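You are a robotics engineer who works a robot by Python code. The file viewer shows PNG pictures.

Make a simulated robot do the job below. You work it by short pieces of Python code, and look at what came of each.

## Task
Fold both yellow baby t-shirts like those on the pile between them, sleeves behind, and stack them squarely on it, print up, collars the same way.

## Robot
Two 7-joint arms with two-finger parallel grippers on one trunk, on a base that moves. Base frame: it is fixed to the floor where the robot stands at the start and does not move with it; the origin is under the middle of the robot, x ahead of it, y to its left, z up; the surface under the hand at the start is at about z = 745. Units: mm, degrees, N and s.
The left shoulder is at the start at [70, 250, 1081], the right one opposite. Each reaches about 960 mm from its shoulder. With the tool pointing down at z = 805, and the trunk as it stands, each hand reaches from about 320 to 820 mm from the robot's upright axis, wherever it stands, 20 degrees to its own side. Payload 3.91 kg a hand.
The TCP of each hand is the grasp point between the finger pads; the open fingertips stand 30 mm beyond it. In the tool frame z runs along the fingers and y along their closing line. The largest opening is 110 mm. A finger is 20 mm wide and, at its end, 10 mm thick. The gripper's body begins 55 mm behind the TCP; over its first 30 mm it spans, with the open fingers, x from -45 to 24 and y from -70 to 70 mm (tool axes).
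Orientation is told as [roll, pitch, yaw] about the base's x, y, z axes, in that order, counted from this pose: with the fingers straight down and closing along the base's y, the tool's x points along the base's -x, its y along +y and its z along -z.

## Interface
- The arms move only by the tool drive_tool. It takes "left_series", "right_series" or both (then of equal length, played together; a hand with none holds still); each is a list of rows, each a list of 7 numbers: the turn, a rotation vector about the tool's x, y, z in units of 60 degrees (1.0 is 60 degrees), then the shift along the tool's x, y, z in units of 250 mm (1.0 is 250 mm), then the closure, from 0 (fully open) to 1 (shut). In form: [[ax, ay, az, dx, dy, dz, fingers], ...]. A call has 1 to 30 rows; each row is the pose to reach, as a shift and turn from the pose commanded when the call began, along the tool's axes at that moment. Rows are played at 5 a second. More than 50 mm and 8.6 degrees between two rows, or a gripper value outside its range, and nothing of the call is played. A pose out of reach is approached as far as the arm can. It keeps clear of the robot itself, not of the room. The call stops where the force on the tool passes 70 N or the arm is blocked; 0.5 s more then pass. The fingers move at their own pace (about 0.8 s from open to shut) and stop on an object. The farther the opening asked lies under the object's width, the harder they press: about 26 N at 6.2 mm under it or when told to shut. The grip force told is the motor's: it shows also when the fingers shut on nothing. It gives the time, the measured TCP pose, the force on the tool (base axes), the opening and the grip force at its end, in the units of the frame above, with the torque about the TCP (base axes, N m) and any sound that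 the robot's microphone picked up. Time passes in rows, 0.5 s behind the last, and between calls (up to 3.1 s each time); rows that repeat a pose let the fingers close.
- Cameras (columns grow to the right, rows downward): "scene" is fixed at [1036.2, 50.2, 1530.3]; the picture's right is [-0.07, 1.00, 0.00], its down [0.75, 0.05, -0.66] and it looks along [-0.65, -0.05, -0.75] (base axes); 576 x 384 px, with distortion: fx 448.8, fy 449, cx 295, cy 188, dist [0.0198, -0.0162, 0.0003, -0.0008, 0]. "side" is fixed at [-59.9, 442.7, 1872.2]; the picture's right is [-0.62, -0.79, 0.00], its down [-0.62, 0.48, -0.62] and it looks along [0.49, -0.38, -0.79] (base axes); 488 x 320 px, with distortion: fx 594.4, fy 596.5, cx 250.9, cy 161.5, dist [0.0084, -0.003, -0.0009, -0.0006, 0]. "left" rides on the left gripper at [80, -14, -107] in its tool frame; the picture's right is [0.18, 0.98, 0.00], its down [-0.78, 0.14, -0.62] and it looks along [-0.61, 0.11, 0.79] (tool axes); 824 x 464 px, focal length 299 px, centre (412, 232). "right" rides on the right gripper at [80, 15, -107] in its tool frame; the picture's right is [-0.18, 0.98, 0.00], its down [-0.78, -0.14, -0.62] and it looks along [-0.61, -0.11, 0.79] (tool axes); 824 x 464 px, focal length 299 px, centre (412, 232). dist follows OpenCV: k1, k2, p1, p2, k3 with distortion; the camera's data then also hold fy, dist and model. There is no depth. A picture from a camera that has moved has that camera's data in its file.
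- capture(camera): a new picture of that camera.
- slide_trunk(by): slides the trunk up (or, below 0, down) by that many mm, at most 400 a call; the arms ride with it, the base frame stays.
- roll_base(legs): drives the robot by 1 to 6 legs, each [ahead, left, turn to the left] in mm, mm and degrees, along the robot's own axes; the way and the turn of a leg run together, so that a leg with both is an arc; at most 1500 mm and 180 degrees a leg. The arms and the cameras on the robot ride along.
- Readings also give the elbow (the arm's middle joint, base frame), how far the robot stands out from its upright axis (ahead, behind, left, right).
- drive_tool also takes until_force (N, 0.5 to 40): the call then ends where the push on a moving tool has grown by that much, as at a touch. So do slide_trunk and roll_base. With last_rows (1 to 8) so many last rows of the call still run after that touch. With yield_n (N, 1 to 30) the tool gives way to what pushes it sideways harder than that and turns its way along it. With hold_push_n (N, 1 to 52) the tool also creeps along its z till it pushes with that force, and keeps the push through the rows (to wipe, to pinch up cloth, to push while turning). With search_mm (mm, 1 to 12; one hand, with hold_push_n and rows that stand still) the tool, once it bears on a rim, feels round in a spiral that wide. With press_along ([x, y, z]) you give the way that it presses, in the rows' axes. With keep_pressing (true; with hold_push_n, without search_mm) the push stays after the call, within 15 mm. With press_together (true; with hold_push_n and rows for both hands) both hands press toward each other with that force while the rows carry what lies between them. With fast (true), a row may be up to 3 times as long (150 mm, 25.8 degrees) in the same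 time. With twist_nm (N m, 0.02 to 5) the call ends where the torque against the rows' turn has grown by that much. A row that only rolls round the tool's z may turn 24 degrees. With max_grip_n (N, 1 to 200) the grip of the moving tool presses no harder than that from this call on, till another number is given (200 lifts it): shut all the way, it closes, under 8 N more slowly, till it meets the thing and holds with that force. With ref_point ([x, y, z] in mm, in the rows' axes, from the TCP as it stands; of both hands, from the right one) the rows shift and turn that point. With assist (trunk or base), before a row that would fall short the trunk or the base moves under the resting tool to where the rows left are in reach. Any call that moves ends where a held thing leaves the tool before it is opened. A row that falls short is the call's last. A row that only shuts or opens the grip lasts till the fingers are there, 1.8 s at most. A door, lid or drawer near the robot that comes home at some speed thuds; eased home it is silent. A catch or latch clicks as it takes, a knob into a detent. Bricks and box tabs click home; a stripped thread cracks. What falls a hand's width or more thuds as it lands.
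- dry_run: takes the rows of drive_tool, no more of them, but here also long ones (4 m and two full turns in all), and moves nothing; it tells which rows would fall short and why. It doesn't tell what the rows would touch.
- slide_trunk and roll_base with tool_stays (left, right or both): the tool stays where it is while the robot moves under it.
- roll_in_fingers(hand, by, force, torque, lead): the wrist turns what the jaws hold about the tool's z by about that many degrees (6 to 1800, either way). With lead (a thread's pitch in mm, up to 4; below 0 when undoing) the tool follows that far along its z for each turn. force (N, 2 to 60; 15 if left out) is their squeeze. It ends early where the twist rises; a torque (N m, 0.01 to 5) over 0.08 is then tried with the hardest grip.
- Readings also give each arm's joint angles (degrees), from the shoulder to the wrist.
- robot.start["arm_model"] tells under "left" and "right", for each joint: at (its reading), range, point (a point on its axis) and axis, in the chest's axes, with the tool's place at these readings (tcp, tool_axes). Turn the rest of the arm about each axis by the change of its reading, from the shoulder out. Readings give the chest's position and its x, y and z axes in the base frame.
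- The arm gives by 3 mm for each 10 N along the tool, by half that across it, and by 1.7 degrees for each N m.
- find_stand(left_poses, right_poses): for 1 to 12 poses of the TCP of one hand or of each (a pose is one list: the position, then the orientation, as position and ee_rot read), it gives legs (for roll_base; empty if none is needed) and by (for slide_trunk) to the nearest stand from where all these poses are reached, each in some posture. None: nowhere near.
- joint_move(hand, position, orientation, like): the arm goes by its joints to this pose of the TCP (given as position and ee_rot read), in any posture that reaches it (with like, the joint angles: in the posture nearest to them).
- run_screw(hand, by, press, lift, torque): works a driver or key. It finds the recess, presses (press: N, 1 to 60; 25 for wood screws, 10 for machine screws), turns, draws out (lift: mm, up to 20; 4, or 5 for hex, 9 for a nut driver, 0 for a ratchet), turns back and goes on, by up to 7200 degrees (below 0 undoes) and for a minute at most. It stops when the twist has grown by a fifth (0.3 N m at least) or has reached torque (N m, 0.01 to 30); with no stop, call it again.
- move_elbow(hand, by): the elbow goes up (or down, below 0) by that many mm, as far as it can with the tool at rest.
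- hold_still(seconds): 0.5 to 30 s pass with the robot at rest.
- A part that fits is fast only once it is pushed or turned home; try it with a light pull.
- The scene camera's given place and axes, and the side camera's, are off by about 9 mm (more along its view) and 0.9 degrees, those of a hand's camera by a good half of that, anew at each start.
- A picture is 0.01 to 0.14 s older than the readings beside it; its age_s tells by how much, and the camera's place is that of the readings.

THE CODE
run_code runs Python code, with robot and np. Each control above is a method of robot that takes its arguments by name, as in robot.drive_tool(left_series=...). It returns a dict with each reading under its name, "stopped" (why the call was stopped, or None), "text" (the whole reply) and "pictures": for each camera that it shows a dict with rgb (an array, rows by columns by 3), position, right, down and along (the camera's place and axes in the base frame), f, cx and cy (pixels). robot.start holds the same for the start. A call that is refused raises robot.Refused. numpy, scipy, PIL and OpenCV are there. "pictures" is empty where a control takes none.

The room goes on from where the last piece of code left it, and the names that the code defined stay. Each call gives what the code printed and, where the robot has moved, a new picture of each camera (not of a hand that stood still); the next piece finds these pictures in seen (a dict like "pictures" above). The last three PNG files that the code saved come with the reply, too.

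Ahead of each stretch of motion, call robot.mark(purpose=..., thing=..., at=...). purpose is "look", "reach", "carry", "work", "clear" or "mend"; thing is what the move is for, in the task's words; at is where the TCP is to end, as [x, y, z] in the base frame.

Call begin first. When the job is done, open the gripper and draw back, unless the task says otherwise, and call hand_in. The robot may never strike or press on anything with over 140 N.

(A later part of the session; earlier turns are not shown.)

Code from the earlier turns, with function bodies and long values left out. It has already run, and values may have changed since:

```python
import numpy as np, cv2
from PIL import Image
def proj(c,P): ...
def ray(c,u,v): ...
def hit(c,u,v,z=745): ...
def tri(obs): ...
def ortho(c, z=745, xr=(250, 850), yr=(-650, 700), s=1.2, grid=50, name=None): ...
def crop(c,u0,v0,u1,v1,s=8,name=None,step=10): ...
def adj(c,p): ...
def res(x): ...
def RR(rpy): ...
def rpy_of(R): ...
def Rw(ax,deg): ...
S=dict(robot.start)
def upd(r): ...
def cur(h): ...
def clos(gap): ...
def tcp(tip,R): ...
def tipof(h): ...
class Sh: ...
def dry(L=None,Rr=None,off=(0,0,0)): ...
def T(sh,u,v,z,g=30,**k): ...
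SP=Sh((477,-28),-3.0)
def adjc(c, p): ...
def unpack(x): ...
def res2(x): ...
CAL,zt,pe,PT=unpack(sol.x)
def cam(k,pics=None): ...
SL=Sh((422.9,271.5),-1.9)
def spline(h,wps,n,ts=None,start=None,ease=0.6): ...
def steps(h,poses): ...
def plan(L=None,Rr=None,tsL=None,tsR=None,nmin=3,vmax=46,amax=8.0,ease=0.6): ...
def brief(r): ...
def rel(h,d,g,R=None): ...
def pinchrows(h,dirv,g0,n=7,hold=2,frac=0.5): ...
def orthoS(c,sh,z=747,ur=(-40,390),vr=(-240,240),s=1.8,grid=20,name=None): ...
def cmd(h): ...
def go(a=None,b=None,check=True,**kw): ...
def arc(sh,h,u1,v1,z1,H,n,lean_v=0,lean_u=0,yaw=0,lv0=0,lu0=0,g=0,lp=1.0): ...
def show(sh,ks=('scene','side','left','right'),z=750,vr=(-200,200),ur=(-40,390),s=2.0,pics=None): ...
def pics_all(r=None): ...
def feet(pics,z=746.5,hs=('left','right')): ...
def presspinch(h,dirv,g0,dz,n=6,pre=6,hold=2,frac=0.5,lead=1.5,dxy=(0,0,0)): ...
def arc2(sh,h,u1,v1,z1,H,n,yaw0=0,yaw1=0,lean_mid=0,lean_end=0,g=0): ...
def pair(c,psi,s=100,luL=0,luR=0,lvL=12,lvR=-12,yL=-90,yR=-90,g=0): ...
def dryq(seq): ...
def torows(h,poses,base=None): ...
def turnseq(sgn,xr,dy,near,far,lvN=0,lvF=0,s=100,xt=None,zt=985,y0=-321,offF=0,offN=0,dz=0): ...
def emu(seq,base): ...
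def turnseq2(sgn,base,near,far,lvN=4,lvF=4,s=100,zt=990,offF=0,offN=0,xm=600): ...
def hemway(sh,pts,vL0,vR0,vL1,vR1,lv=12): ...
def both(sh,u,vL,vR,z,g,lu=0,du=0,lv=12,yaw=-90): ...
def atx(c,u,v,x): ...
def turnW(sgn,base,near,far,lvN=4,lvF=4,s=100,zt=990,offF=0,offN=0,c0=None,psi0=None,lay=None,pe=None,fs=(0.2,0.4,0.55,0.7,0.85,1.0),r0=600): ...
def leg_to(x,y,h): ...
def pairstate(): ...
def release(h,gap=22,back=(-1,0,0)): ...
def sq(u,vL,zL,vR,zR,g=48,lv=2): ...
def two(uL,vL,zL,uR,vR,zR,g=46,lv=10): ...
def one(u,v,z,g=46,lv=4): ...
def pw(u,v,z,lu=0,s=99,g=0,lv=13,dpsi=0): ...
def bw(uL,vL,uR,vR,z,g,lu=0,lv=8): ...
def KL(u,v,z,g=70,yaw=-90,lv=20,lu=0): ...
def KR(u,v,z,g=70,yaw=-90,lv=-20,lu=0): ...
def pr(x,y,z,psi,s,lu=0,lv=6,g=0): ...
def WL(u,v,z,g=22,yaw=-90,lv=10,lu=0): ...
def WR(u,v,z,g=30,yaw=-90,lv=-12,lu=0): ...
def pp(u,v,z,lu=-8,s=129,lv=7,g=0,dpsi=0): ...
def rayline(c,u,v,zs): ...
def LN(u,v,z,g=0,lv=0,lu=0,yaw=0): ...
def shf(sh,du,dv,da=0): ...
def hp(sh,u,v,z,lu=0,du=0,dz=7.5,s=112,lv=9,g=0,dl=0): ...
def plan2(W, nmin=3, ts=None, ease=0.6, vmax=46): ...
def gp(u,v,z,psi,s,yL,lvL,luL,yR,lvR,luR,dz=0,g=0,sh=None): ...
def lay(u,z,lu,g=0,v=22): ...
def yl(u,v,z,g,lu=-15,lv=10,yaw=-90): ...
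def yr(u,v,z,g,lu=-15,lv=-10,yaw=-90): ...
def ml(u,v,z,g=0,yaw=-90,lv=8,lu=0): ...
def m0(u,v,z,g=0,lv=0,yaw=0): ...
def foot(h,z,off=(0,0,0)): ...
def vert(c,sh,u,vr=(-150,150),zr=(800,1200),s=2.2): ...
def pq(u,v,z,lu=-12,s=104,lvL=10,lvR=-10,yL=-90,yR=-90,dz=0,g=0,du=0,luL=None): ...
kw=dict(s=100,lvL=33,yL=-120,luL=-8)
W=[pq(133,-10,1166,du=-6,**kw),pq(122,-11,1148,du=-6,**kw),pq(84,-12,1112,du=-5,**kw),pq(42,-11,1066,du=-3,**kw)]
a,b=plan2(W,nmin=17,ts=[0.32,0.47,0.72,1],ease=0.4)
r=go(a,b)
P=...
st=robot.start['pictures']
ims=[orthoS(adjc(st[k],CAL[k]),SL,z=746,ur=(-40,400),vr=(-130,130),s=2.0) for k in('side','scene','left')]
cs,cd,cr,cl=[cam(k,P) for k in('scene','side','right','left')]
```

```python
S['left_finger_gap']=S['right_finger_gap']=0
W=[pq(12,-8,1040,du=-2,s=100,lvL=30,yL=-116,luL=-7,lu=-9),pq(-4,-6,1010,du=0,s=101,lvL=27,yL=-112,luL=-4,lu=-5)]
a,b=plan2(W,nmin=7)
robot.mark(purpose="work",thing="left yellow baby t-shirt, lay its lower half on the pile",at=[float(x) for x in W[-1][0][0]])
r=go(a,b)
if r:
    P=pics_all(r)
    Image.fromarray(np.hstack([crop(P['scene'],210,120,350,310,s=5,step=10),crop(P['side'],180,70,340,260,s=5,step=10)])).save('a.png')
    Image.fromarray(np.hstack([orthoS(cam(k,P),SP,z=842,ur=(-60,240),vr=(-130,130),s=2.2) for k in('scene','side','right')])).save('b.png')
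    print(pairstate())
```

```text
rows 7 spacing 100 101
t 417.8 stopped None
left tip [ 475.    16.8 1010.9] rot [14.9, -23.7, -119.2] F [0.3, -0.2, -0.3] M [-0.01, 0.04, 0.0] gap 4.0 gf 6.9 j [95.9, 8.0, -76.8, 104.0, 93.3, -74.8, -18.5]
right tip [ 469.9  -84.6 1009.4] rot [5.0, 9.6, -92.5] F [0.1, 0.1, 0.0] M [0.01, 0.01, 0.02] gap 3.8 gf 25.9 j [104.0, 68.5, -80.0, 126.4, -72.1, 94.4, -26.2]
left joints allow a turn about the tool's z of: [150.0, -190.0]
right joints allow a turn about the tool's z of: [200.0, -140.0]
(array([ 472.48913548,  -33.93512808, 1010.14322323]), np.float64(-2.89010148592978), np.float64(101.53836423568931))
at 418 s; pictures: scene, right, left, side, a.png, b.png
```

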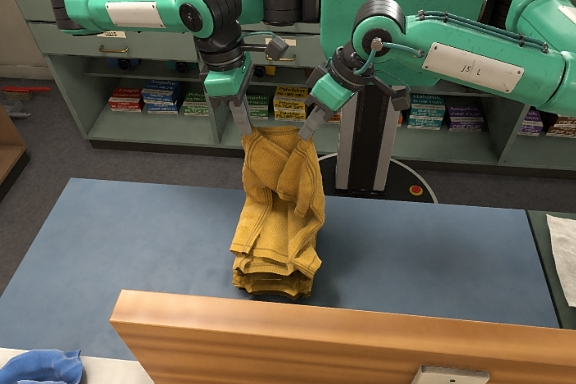

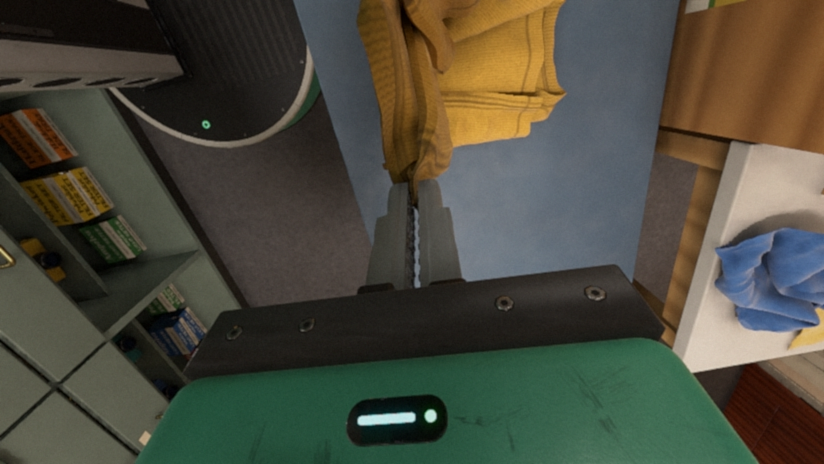

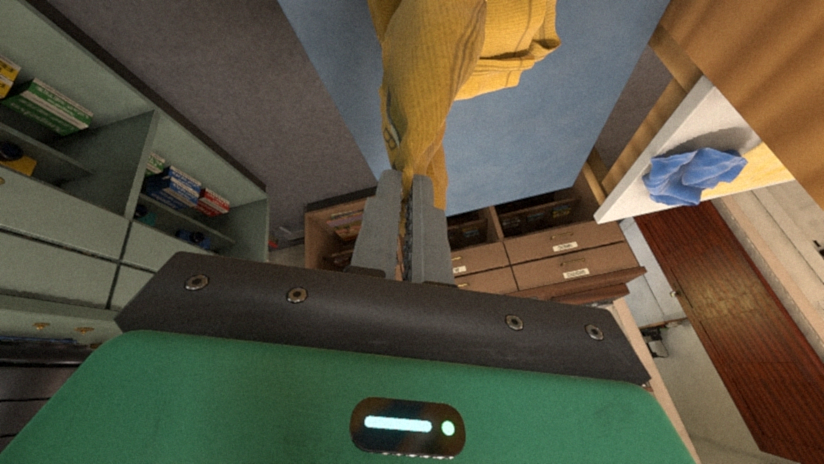

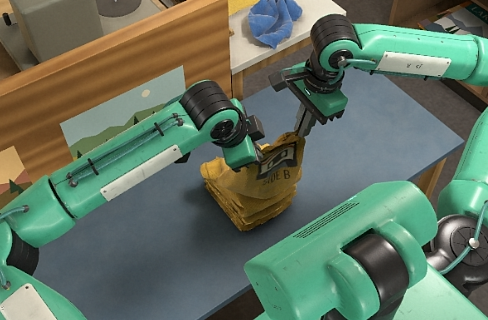

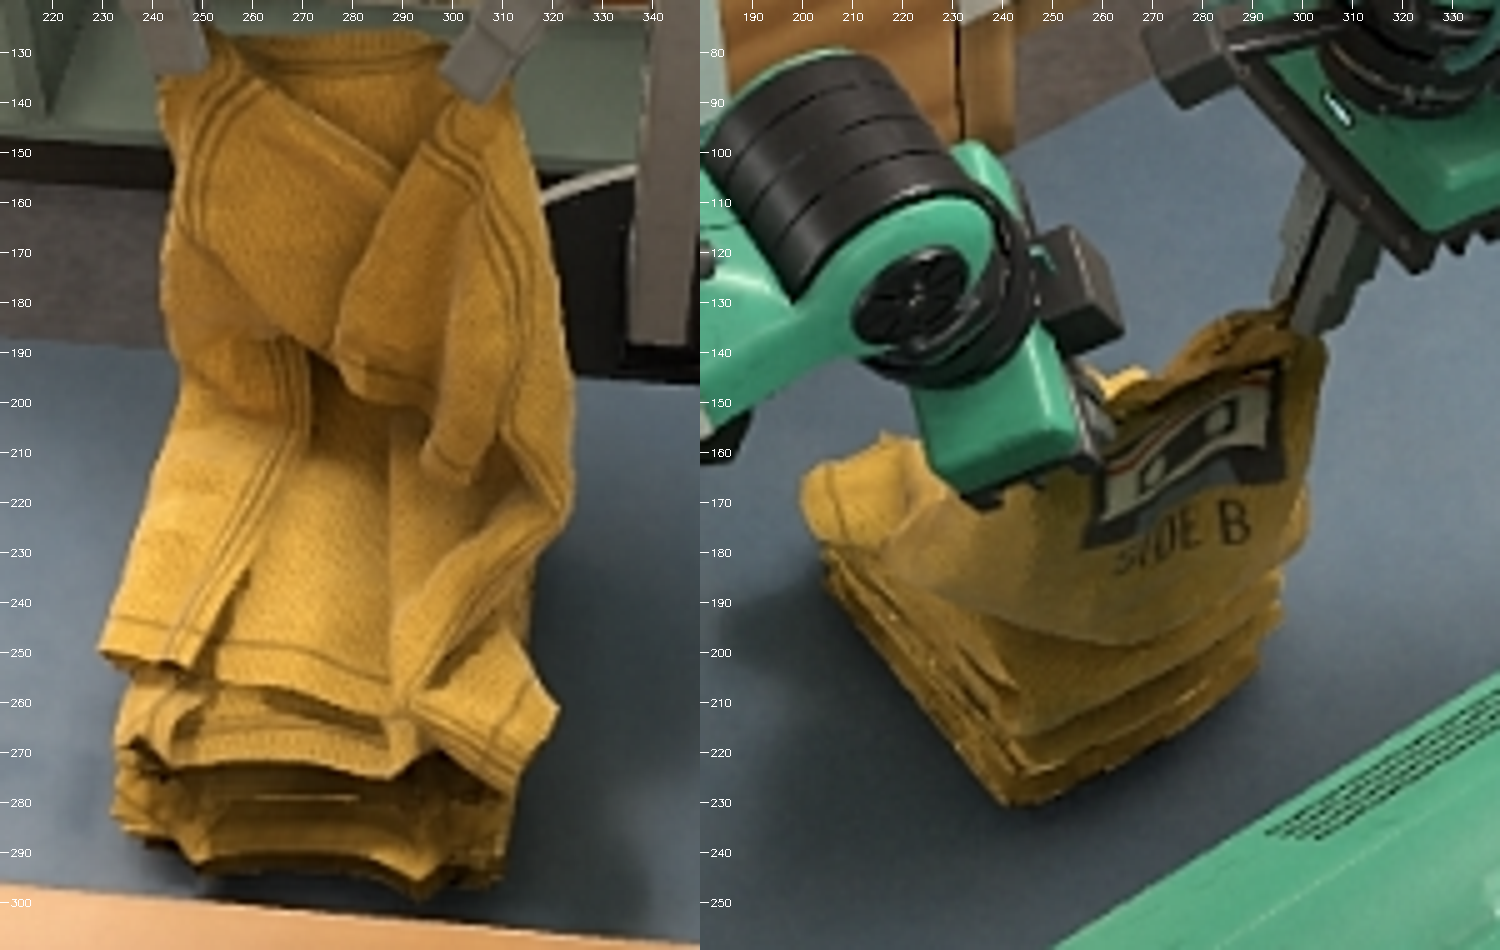

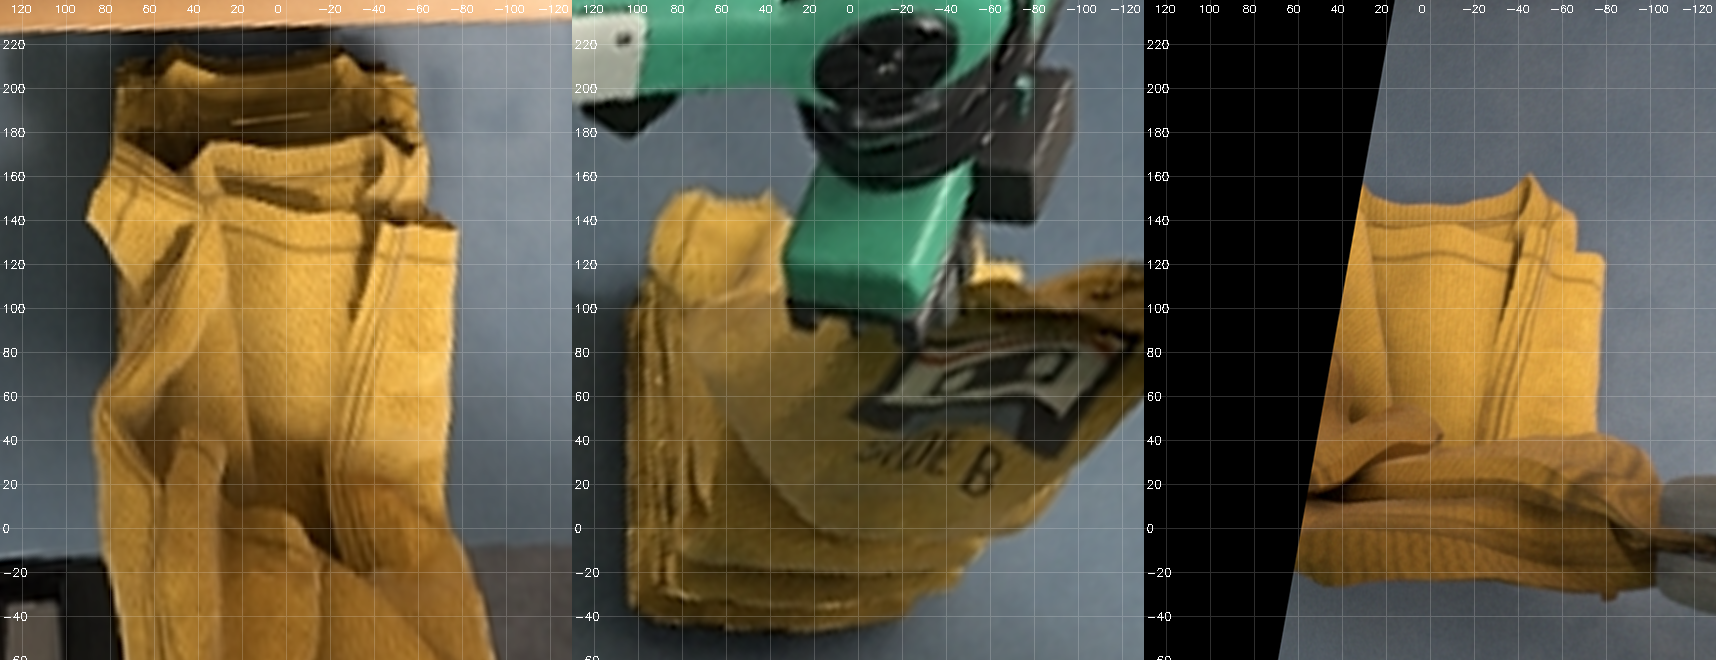

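```python
SB=Sh((477,0),0.0)
st=robot.start['pictures']
ims=[orthoS(cam('side',P),SB,z=743.5,ur=(250,420),vr=(-200,500),s=2.2),orthoS(adjc(st['left'],CAL['left']),SB,z=743.5,ur=(250,420),vr=(-200,500),s=2.2),orthoS(cam('right',P),SB,z=743.5,ur=(250,420),vr=(-200,500),s=2.2)]
Image.fromarray(np.vstack(ims)).save('a.png')
Image.fromarray(P['side']['rgb']).resize((1464,960),Image.BICUBIC).save('b.png')
cs,cd=cam('scene',P),cam('side',P)
# top near edge of the partition as seen by the scene camera, cut with plane x=826
for px in((122,290),(300,303),(450,316),(570,327)):
    o,d=ray(cs,*px); print(px,np.round(o+d*(826-o[0])/d[0]))
```

```text
(122, 290) [ 826. -162. 1094.]
(300, 303) [ 826.   31. 1088.]
(450, 316) [ 826.  191. 1080.]
(570, 327) [ 826.  318. 1073.]
at 418 s; pictures: a.png, b.png
```

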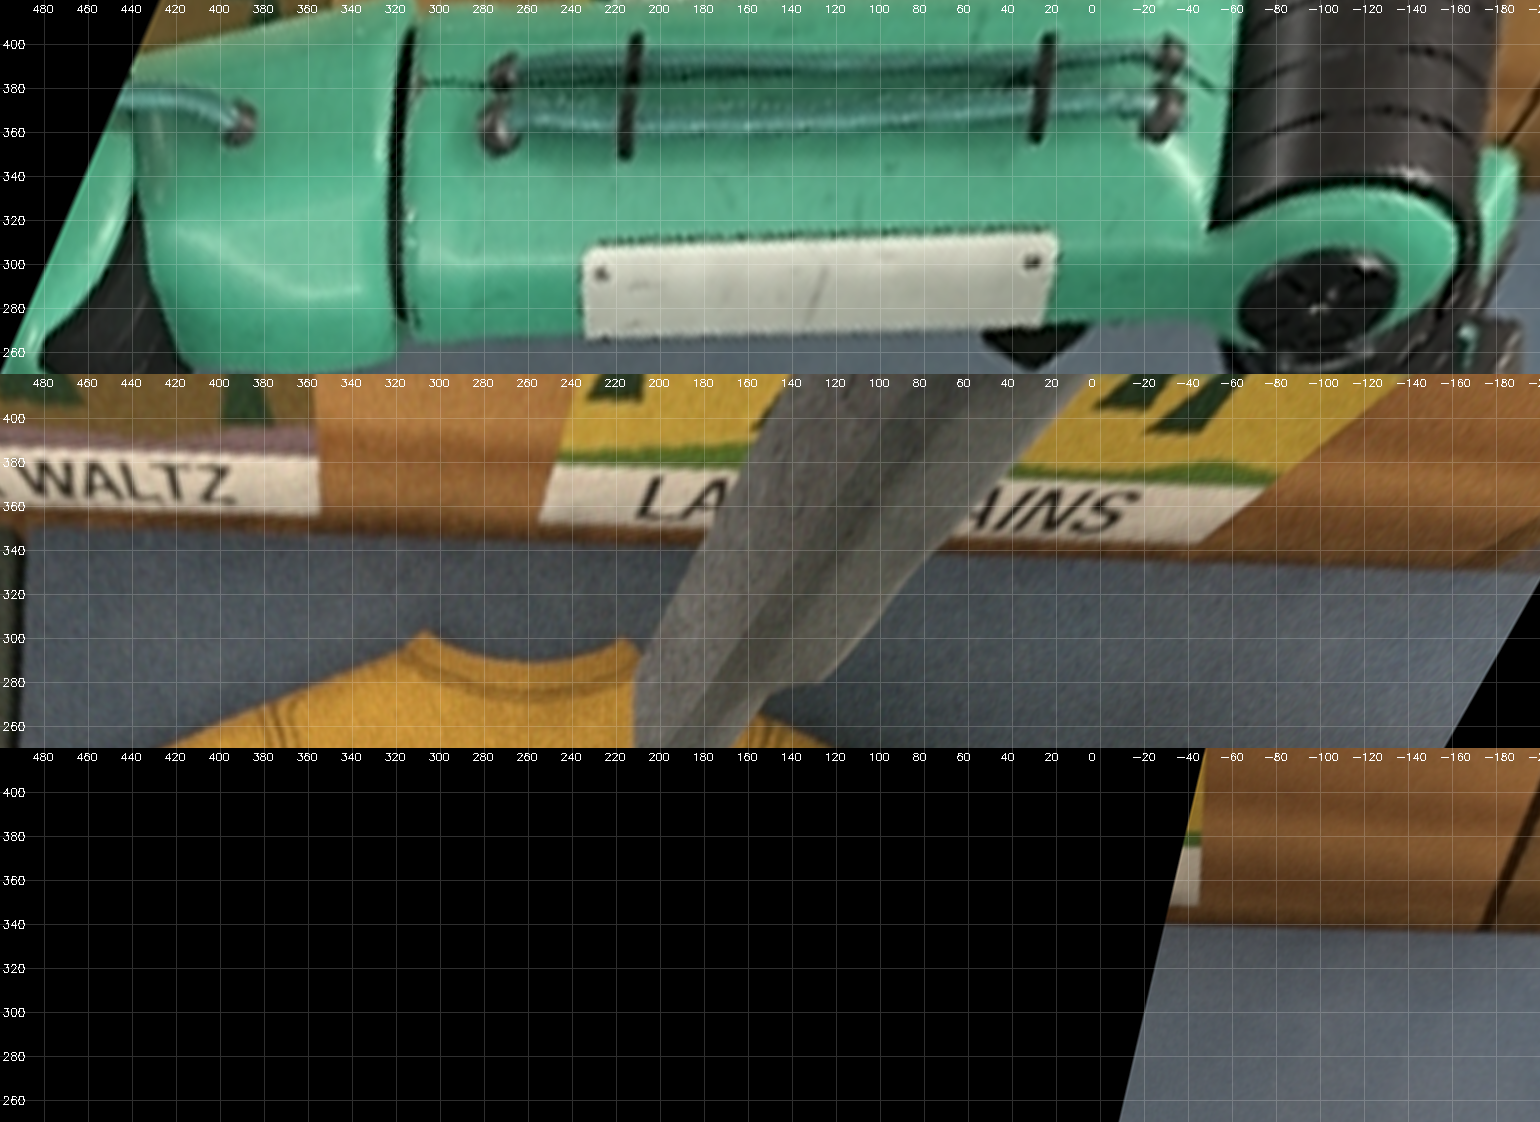

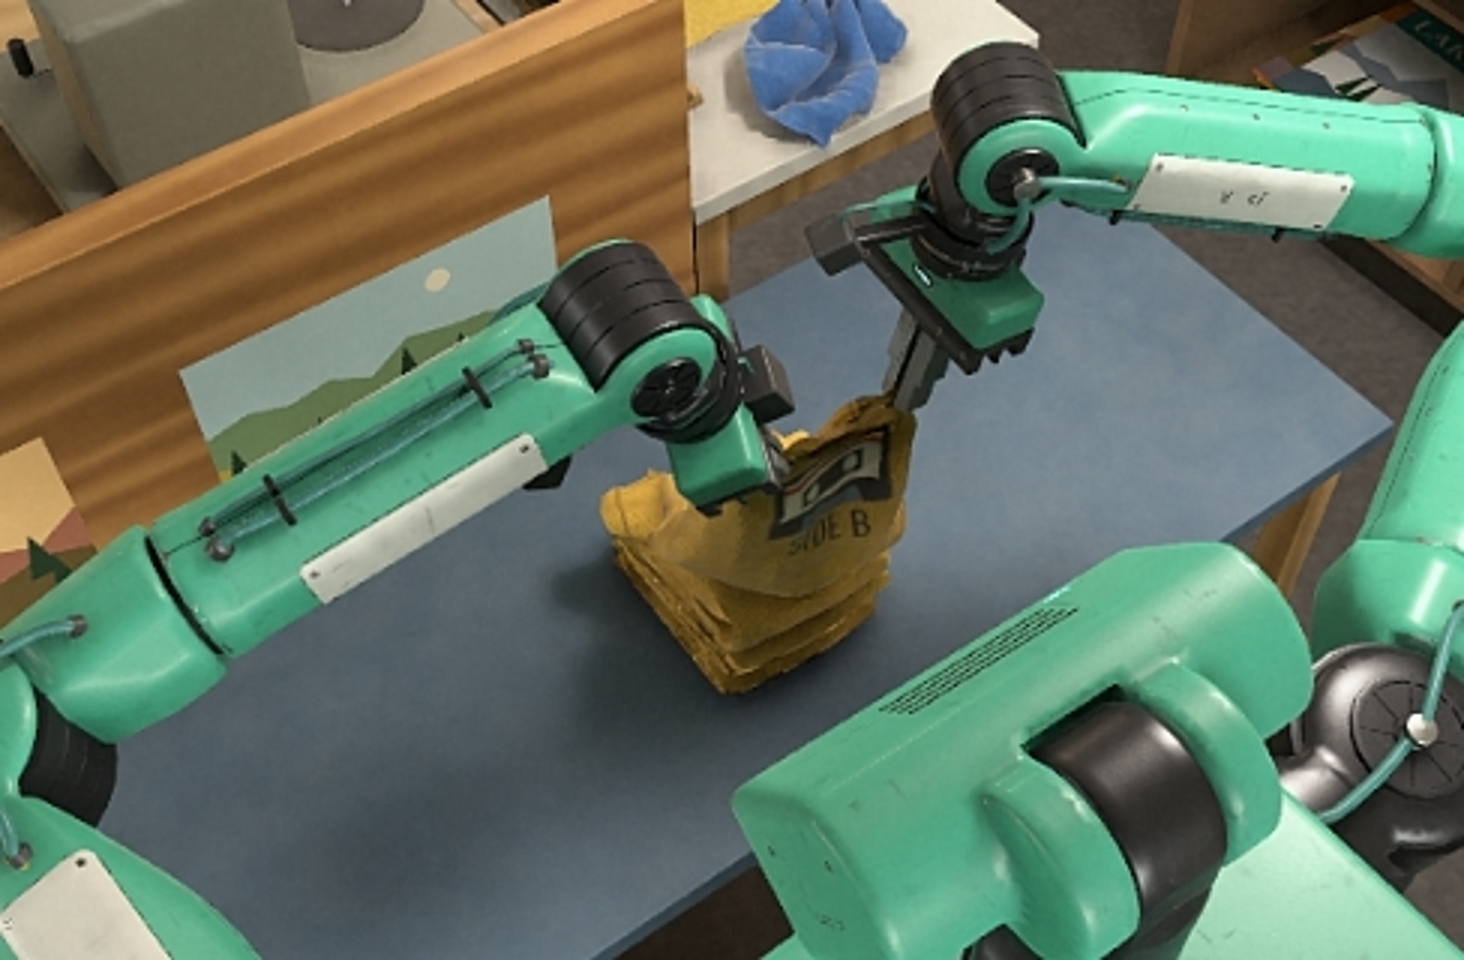

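```python
S['left_finger_gap']=S['right_finger_gap']=0
def pf(x,y,z,psi=-1.5,lu=-12,s=104,lvL=10,lvR=-10,yL=-90,yR=-90,dz=0,g=0,du=0,luL=None):
    F=Sh((x,y),psi)
    return T(F,du/2,s/2,z+dz/2,g=g,yaw=yL,lean_v=lvL,lean_u=lu if luL is None else luL),T(F,-du/2,-s/2,z-dz/2,g=g,yaw=yR,lean_v=lvR,lean_u=lu)
tw=dict(s=101.5,lvL=24,yL=-114)
W=[pq(48,-7,1075,lu=-9,luL=-7,**tw),pq(102,-7,1140,lu=-12,luL=-10,**tw),pq(150,10,1186,lu=-13,luL=-11,**tw),
   pf(700,70,1165,psi=-2,lu=-15,luL=-13,**tw),pf(762,150,1110,lu=-16,luL=-14,**tw),pf(786,215,1084,lu=-16,luL=-15,s=102.5,lvL=19,yL=-105),pf(796,285,1077,lu=-16,s=104.5,lvL=13,yL=-94,dz=-1)]
a,b=plan2(W,nmin=30,ts=[0.12,0.23,0.35,0.52,0.69,0.84,1],ease=0.4)
print(steps('left',a),steps('right',b))
robot.mark(purpose="mend",thing="left yellow baby t-shirt, back to the table to shut its side flap",at=[float(x) for x in W[-1][0][0]])
d=robot.dry_run(left_series=torows('left',a,cmd('left')),right_series=torows('right',b,cmd('right'))); print(d['text'])
```

```text
rows 30 spacing 101 105
(np.float64(32.781854593100306), 2.508328972520869) (np.float64(33.062931728526365), 0.9608155131491105)
every row is in reach
at 418 s; pictures: scene, side
```

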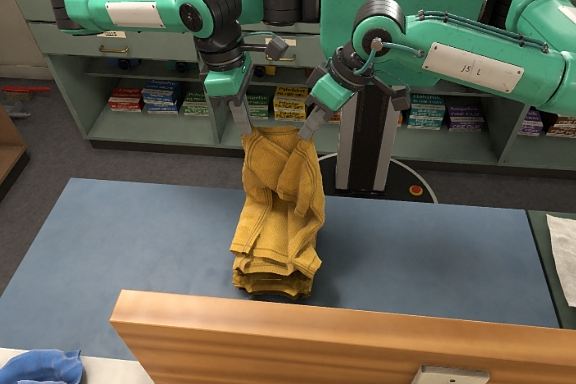

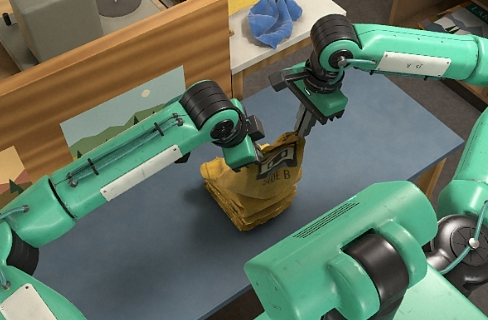

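```python
r=go(a,b)
if r:
    P=pics_all(r)
    Image.fromarray(P['side']['rgb']).resize((1464,960),Image.BICUBIC).save('a.png')
    Image.fromarray(np.hstack([crop(P['left'],280,0,560,260,s=3,step=0),crop(P['right'],280,0,560,260,s=3,step=0)])).save('b.png')
    print(pairstate())
```

```text
t 425.0 stopped None
left tip [ 796.9  338.9 1076.3] rot [17.2, -11.4, -98.8] F [0.3, -0.5, -0.5] M [-0.04, 0.04, -0.01] gap 4.0 gf 7.2 j [100.7, 25.4, -76.2, 64.7, 91.2, -89.9, -56.5]
right tip [ 793.8  233.2 1079. ] rot [16.4, 9.7, -88.7] F [0.2, 0.6, -0.3] M [0.01, 0.05, 0.02] gap 3.8 gf 26.8 j [105.6, 4.2, -83.9, 51.9, -88.1, 86.9, -40.8]
left joints allow a turn about the tool's z of: [110.0, -230.0]
right joints allow a turn about the tool's z of: [210.0, -130.0]
(array([ 795.32913566,  286.09245933, 1077.66953568]), np.float64(-1.7026618677138134), np.float64(105.78682126328113))
at 426 s; pictures: scene, right, left, side, a.png, b.png
```

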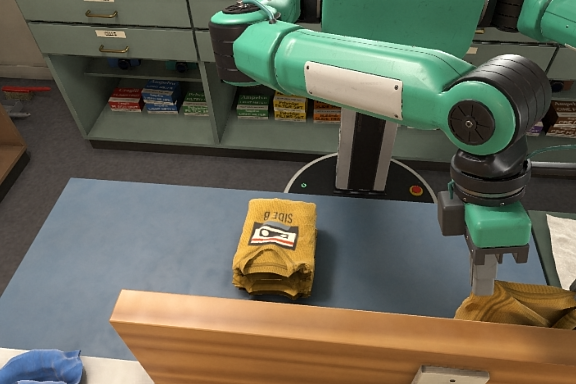

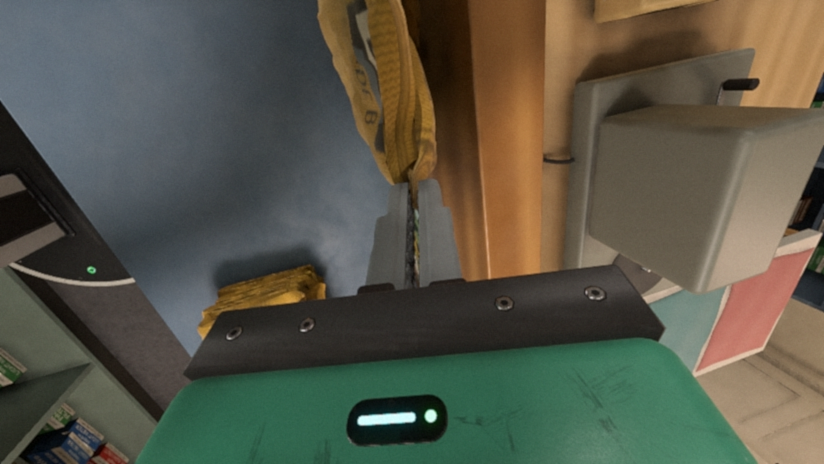

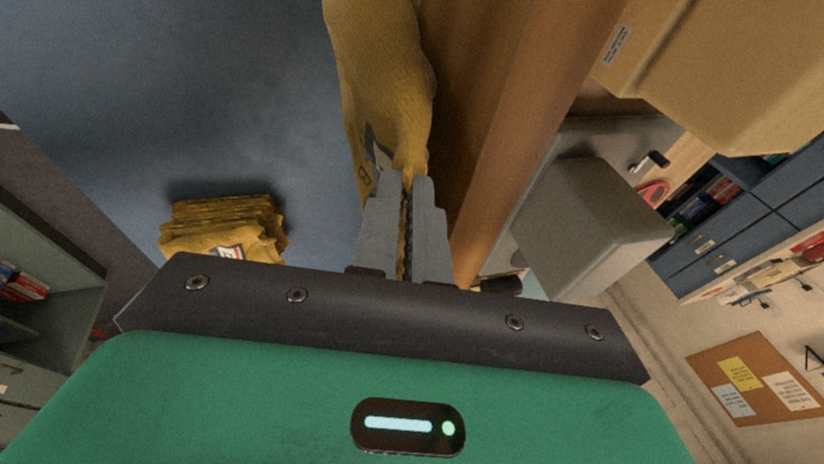

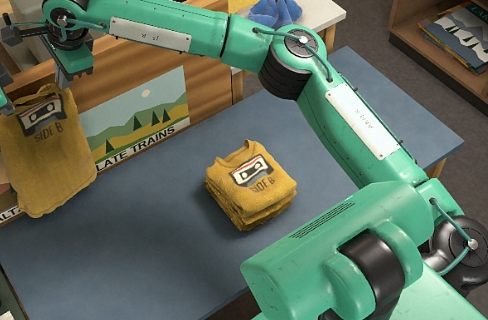

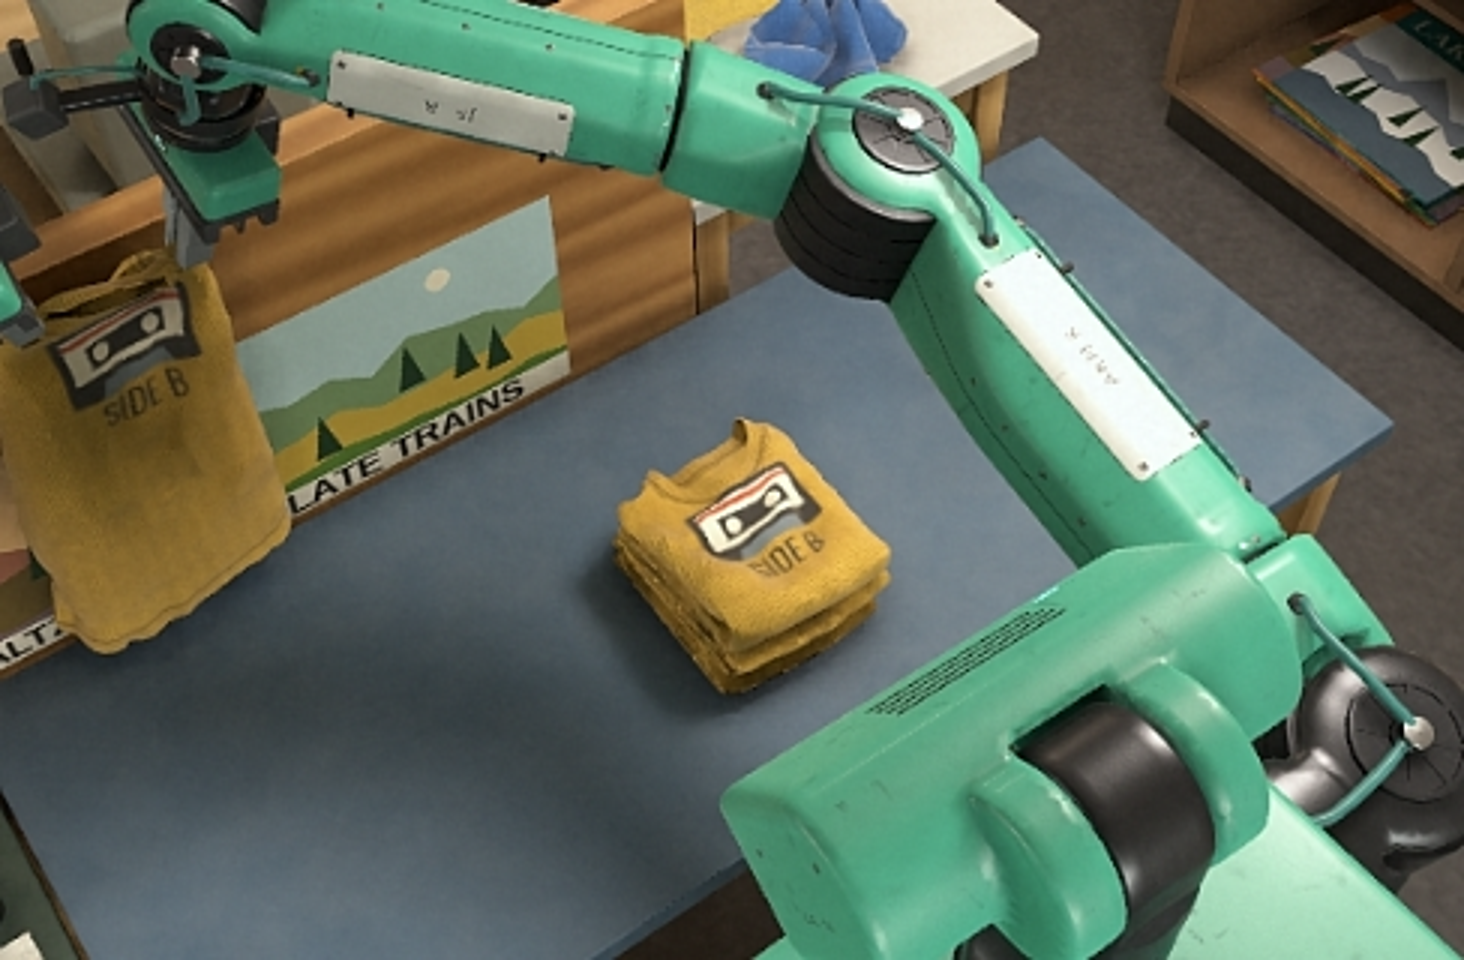

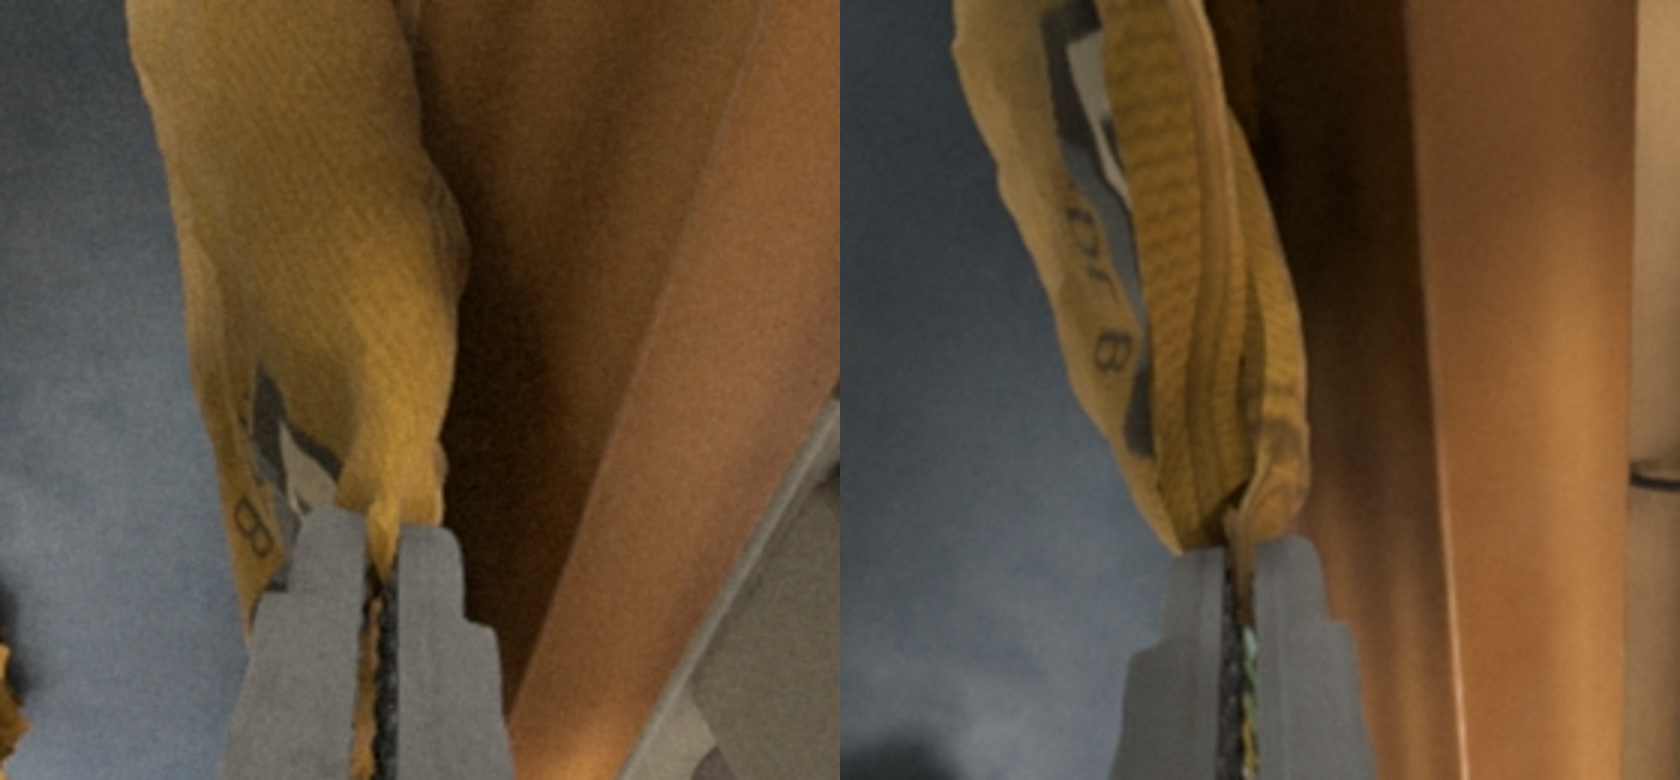

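```python
SW=Sh((795,286),-1.5)
cd=cam('side',P)
Image.fromarray(np.hstack([vert(cd,SW,-10,zr=(720,1120)),vert(cd,SW,-30,zr=(720,1120)),crop(P['side'],0,70,110,230,s=6,step=10)[:880]])).save('a.png')
crop(P['scene'],440,240,576,340,s=8,name='b.png');
```

```text
at 426 s; pictures: a.png, b.png
```

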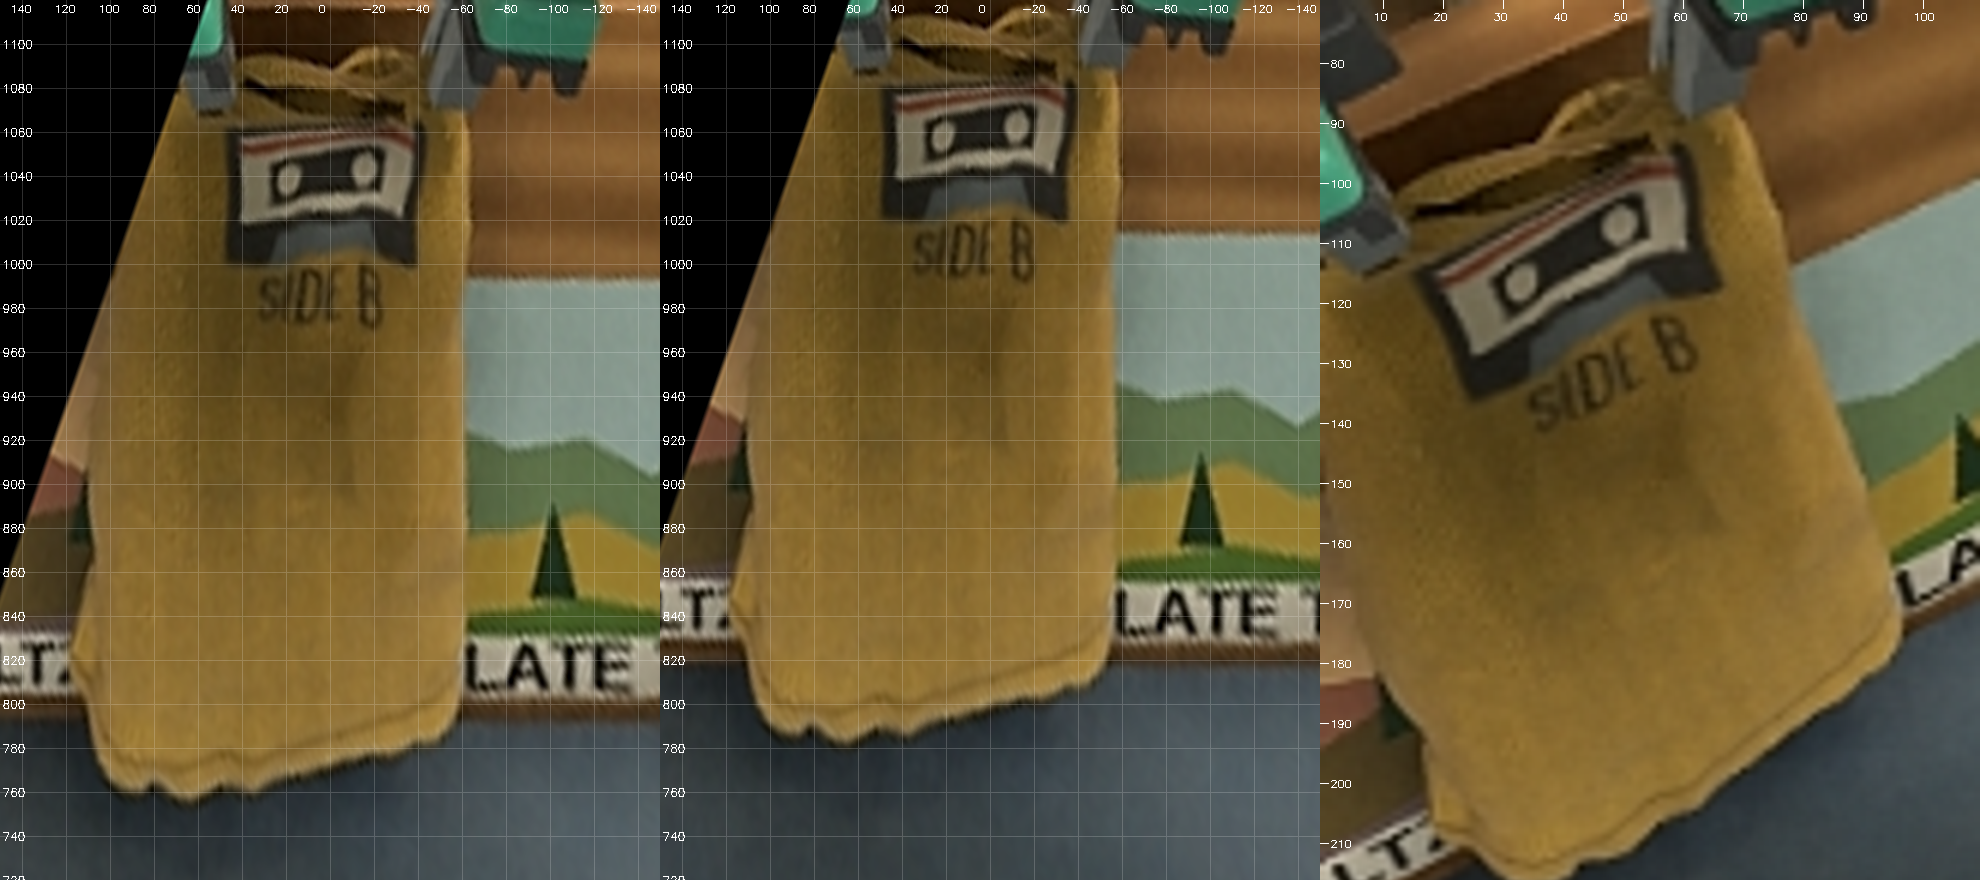

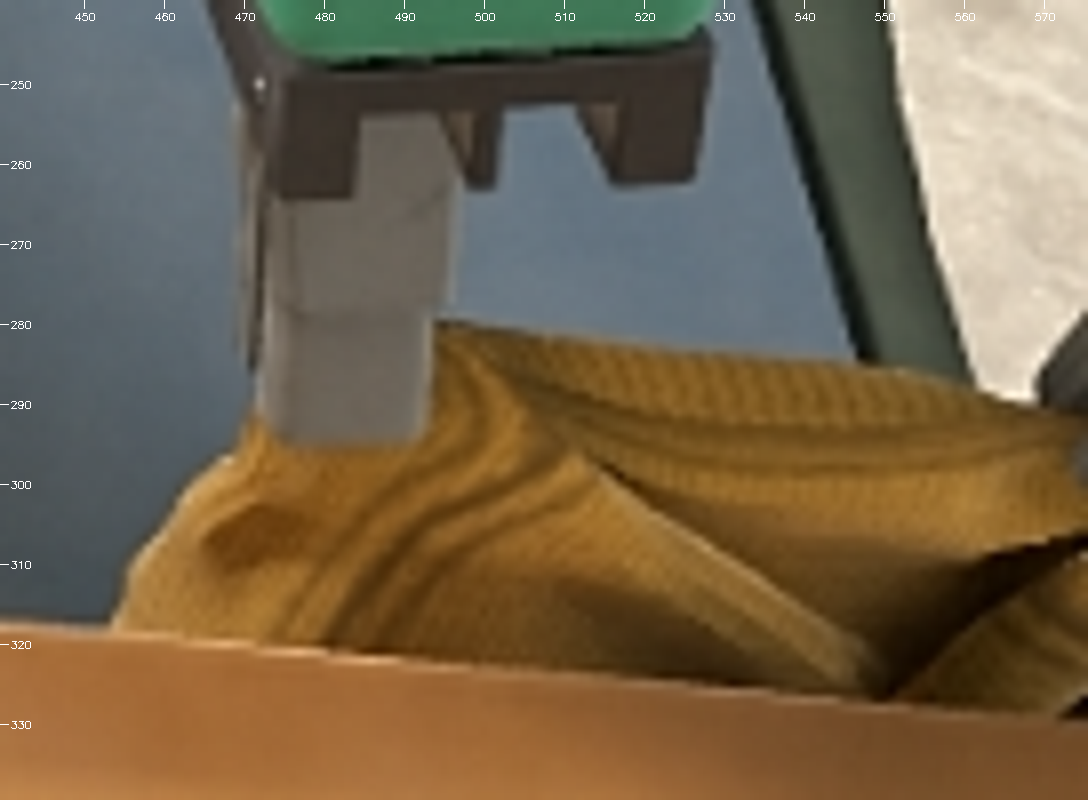

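```python
cs,cr,cl,cd=[cam(k,P) for k in('scene','right','left','side')]
def plane(c,p,q):
    o,d1=ray(c,*p);_,d2=ray(c,*q); n=np.cross(d1,d2); n/=np.linalg.norm(n); return n,n@o
def at_y(pls,y):
    A=np.array([[n[0],n[2]] for n,_ in pls]); b=np.array([c-n[1]*y for n,c in pls]); x=np.linalg.lstsq(A,b,rcond=None)[0]; return np.round(x),np.round(A@x-b,1)
ps=plane(cs,(122,290),(570,327)); prr=plane(cr,(469,5),(489,275)); pl=plane(cl,(534,5),(456,225)); pd=plane(cd,(2,96),(190,0))
for y in(100,200,280,350): print(y,at_y([ps,prr],y),at_y([ps,pl],y),at_y([ps,pd],y))
for nm,px in(('poster bl',(97,171.5)),('poster br',(190,124)),('poster tr',(183,65.5)),('table edge',(100,174)),('table edge',(232,104))):
    o,d=ray(cd,*px); print(nm,[np.round(o+d*(x-o[0])/d[0]) for x in(826,840)])
crop(P['right'],380,0,580,290,s=4,name='a.png'); crop(P['left'],380,0,640,300,s=4,name='b.png');
```

```text
100 (array([ 827., 1084.]), array([ 0., -0.])) (array([ 826., 1083.]), array([0., 0.])) (array([ 829., 1088.]), array([ 0., -0.]))
200 (array([ 829., 1085.]), array([ 0., -0.])) (array([ 829., 1083.]), array([-0.,  0.])) (array([ 829., 1083.]), array([0., 0.]))
280 (array([ 831., 1085.]), array([ 0., -0.])) (array([ 830., 1083.]), array([ 0., -0.])) (array([ 829., 1080.]), array([ 0., -0.]))
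350 (array([ 833., 1086.]), array([-0.,  0.])) (array([ 832., 1083.]), array([ 0., -0.])) (array([ 829., 1076.]), array([ 0., -0.]))
poster bl [array([826., 215., 752.]), array([840., 211., 735.])]
poster br [array([826., -47., 739.]), array([840., -55., 721.])]
poster tr [array([826., -48., 937.]), array([840., -55., 922.])]
table edge [array([826., 210., 739.]), array([840., 206., 721.])]
table edge [array([ 826., -179.,  726.]), array([ 840., -189.,  708.])]
at 426 s; pictures: a.png, b.png
```

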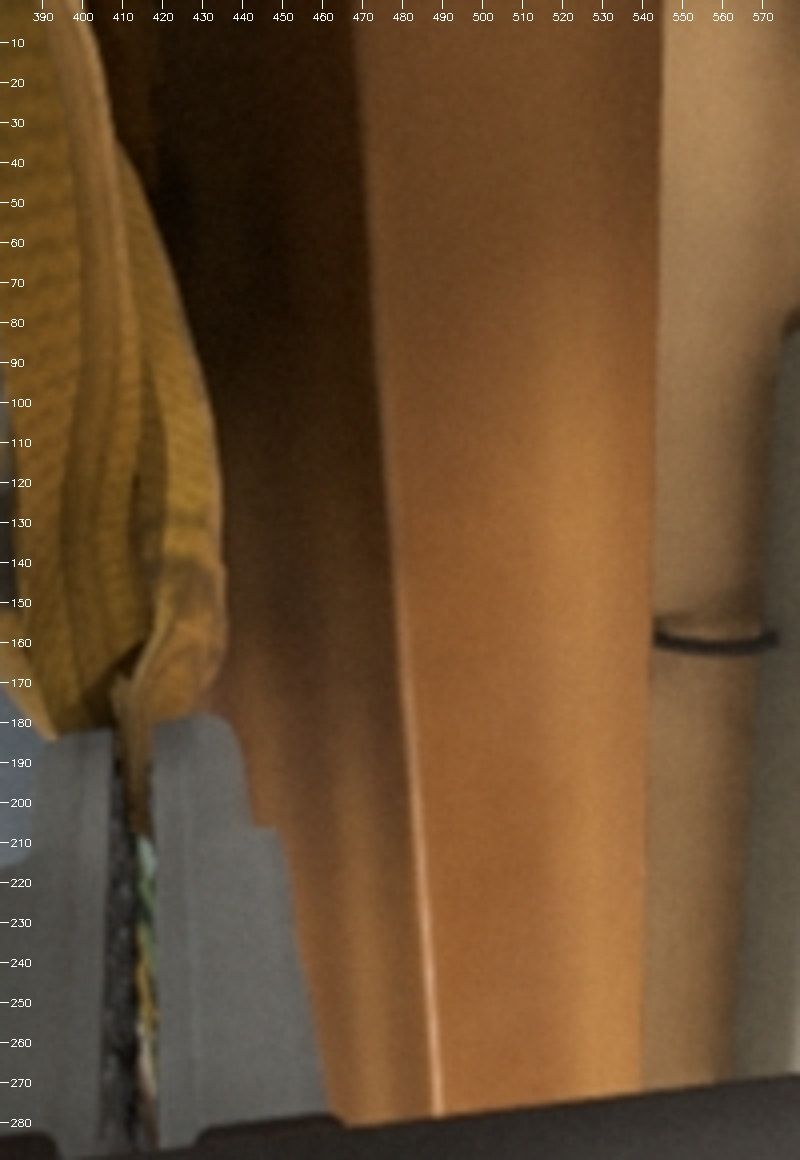

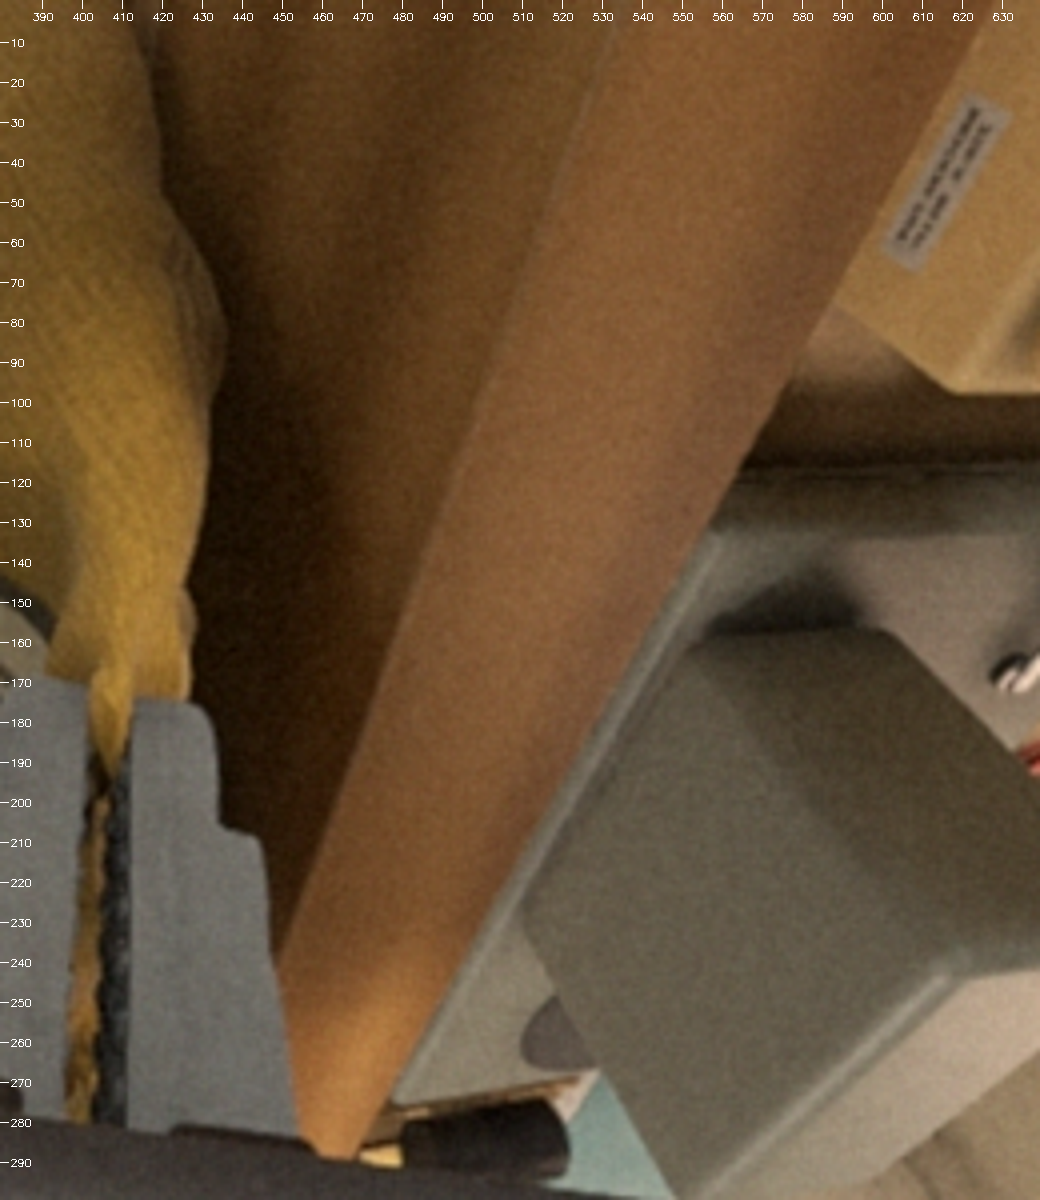

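```python
S['left_finger_gap']=S['right_finger_gap']=0
tw=dict(s=101.5,lvL=24,yL=-112)
W=[pf(768,283,1072,psi=0,lu=-14,luL=-12,**tw),pf(735,279,1030,psi=0,lu=-13,luL=-11,**tw),pf(650,274,946,psi=0,lu=-13,luL=-11,**tw),pf(560,274,862,psi=0,lu=-13,luL=-12,s=103,lvL=19,yL=-104),
   pf(490,277,800,psi=0,lu=-14,s=105,lvL=14,yL=-95),pf(450,279,762,psi=0,lu=-14,s=106,lvL=11,yL=-90)]
a,b=plan2(W,nmin=24,ts=[0.16,0.28,0.48,0.68,0.86,1],ease=0.4)
robot.mark(purpose="mend",thing="left yellow baby t-shirt, lay it face down to shut its side flap",at=[float(x) for x in W[-1][0][0]])
r=go(a,b)
if r:
    P=pics_all(r)
    SM=Sh((424,279),0.0)
    show(SM,pics=P,z=752,ur=(-40,400),vr=(-160,160))
    print(pairstate())
```

```text
rows 24 spacing 102 106
t 431.7 stopped None
left tip [450.8 332.8 761.9] rot [14.2, -10.6, -93.2] F [-0.1, -0.3, -0.5] M [-0.03, -0.02, -0.01] gap 4.0 gf 6.2 j [69.5, 50.6, -89.1, 135.9, 57.0, -76.9, -4.9]
right tip [450.4 225.2 761.8] rot [14.2, 9.6, -87.5] F [0.1, 0.4, 0.0] M [0.02, 0.03, 0.01] gap 3.8 gf 26.3 j [83.6, 19.5, -102.4, 123.8, -119.9, 76.0, 18.0]
left joints allow a turn about the tool's z of: [200.0, -210.0]
right joints allow a turn about the tool's z of: [190.0, -240.0]
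(array([450.64488035, 279.00709977, 761.86842935]), np.float64(-0.2173310094976515), np.float64(107.68184296901913))
at 432 s; pictures: scene, right, left, side, v0.png, v1.png
```

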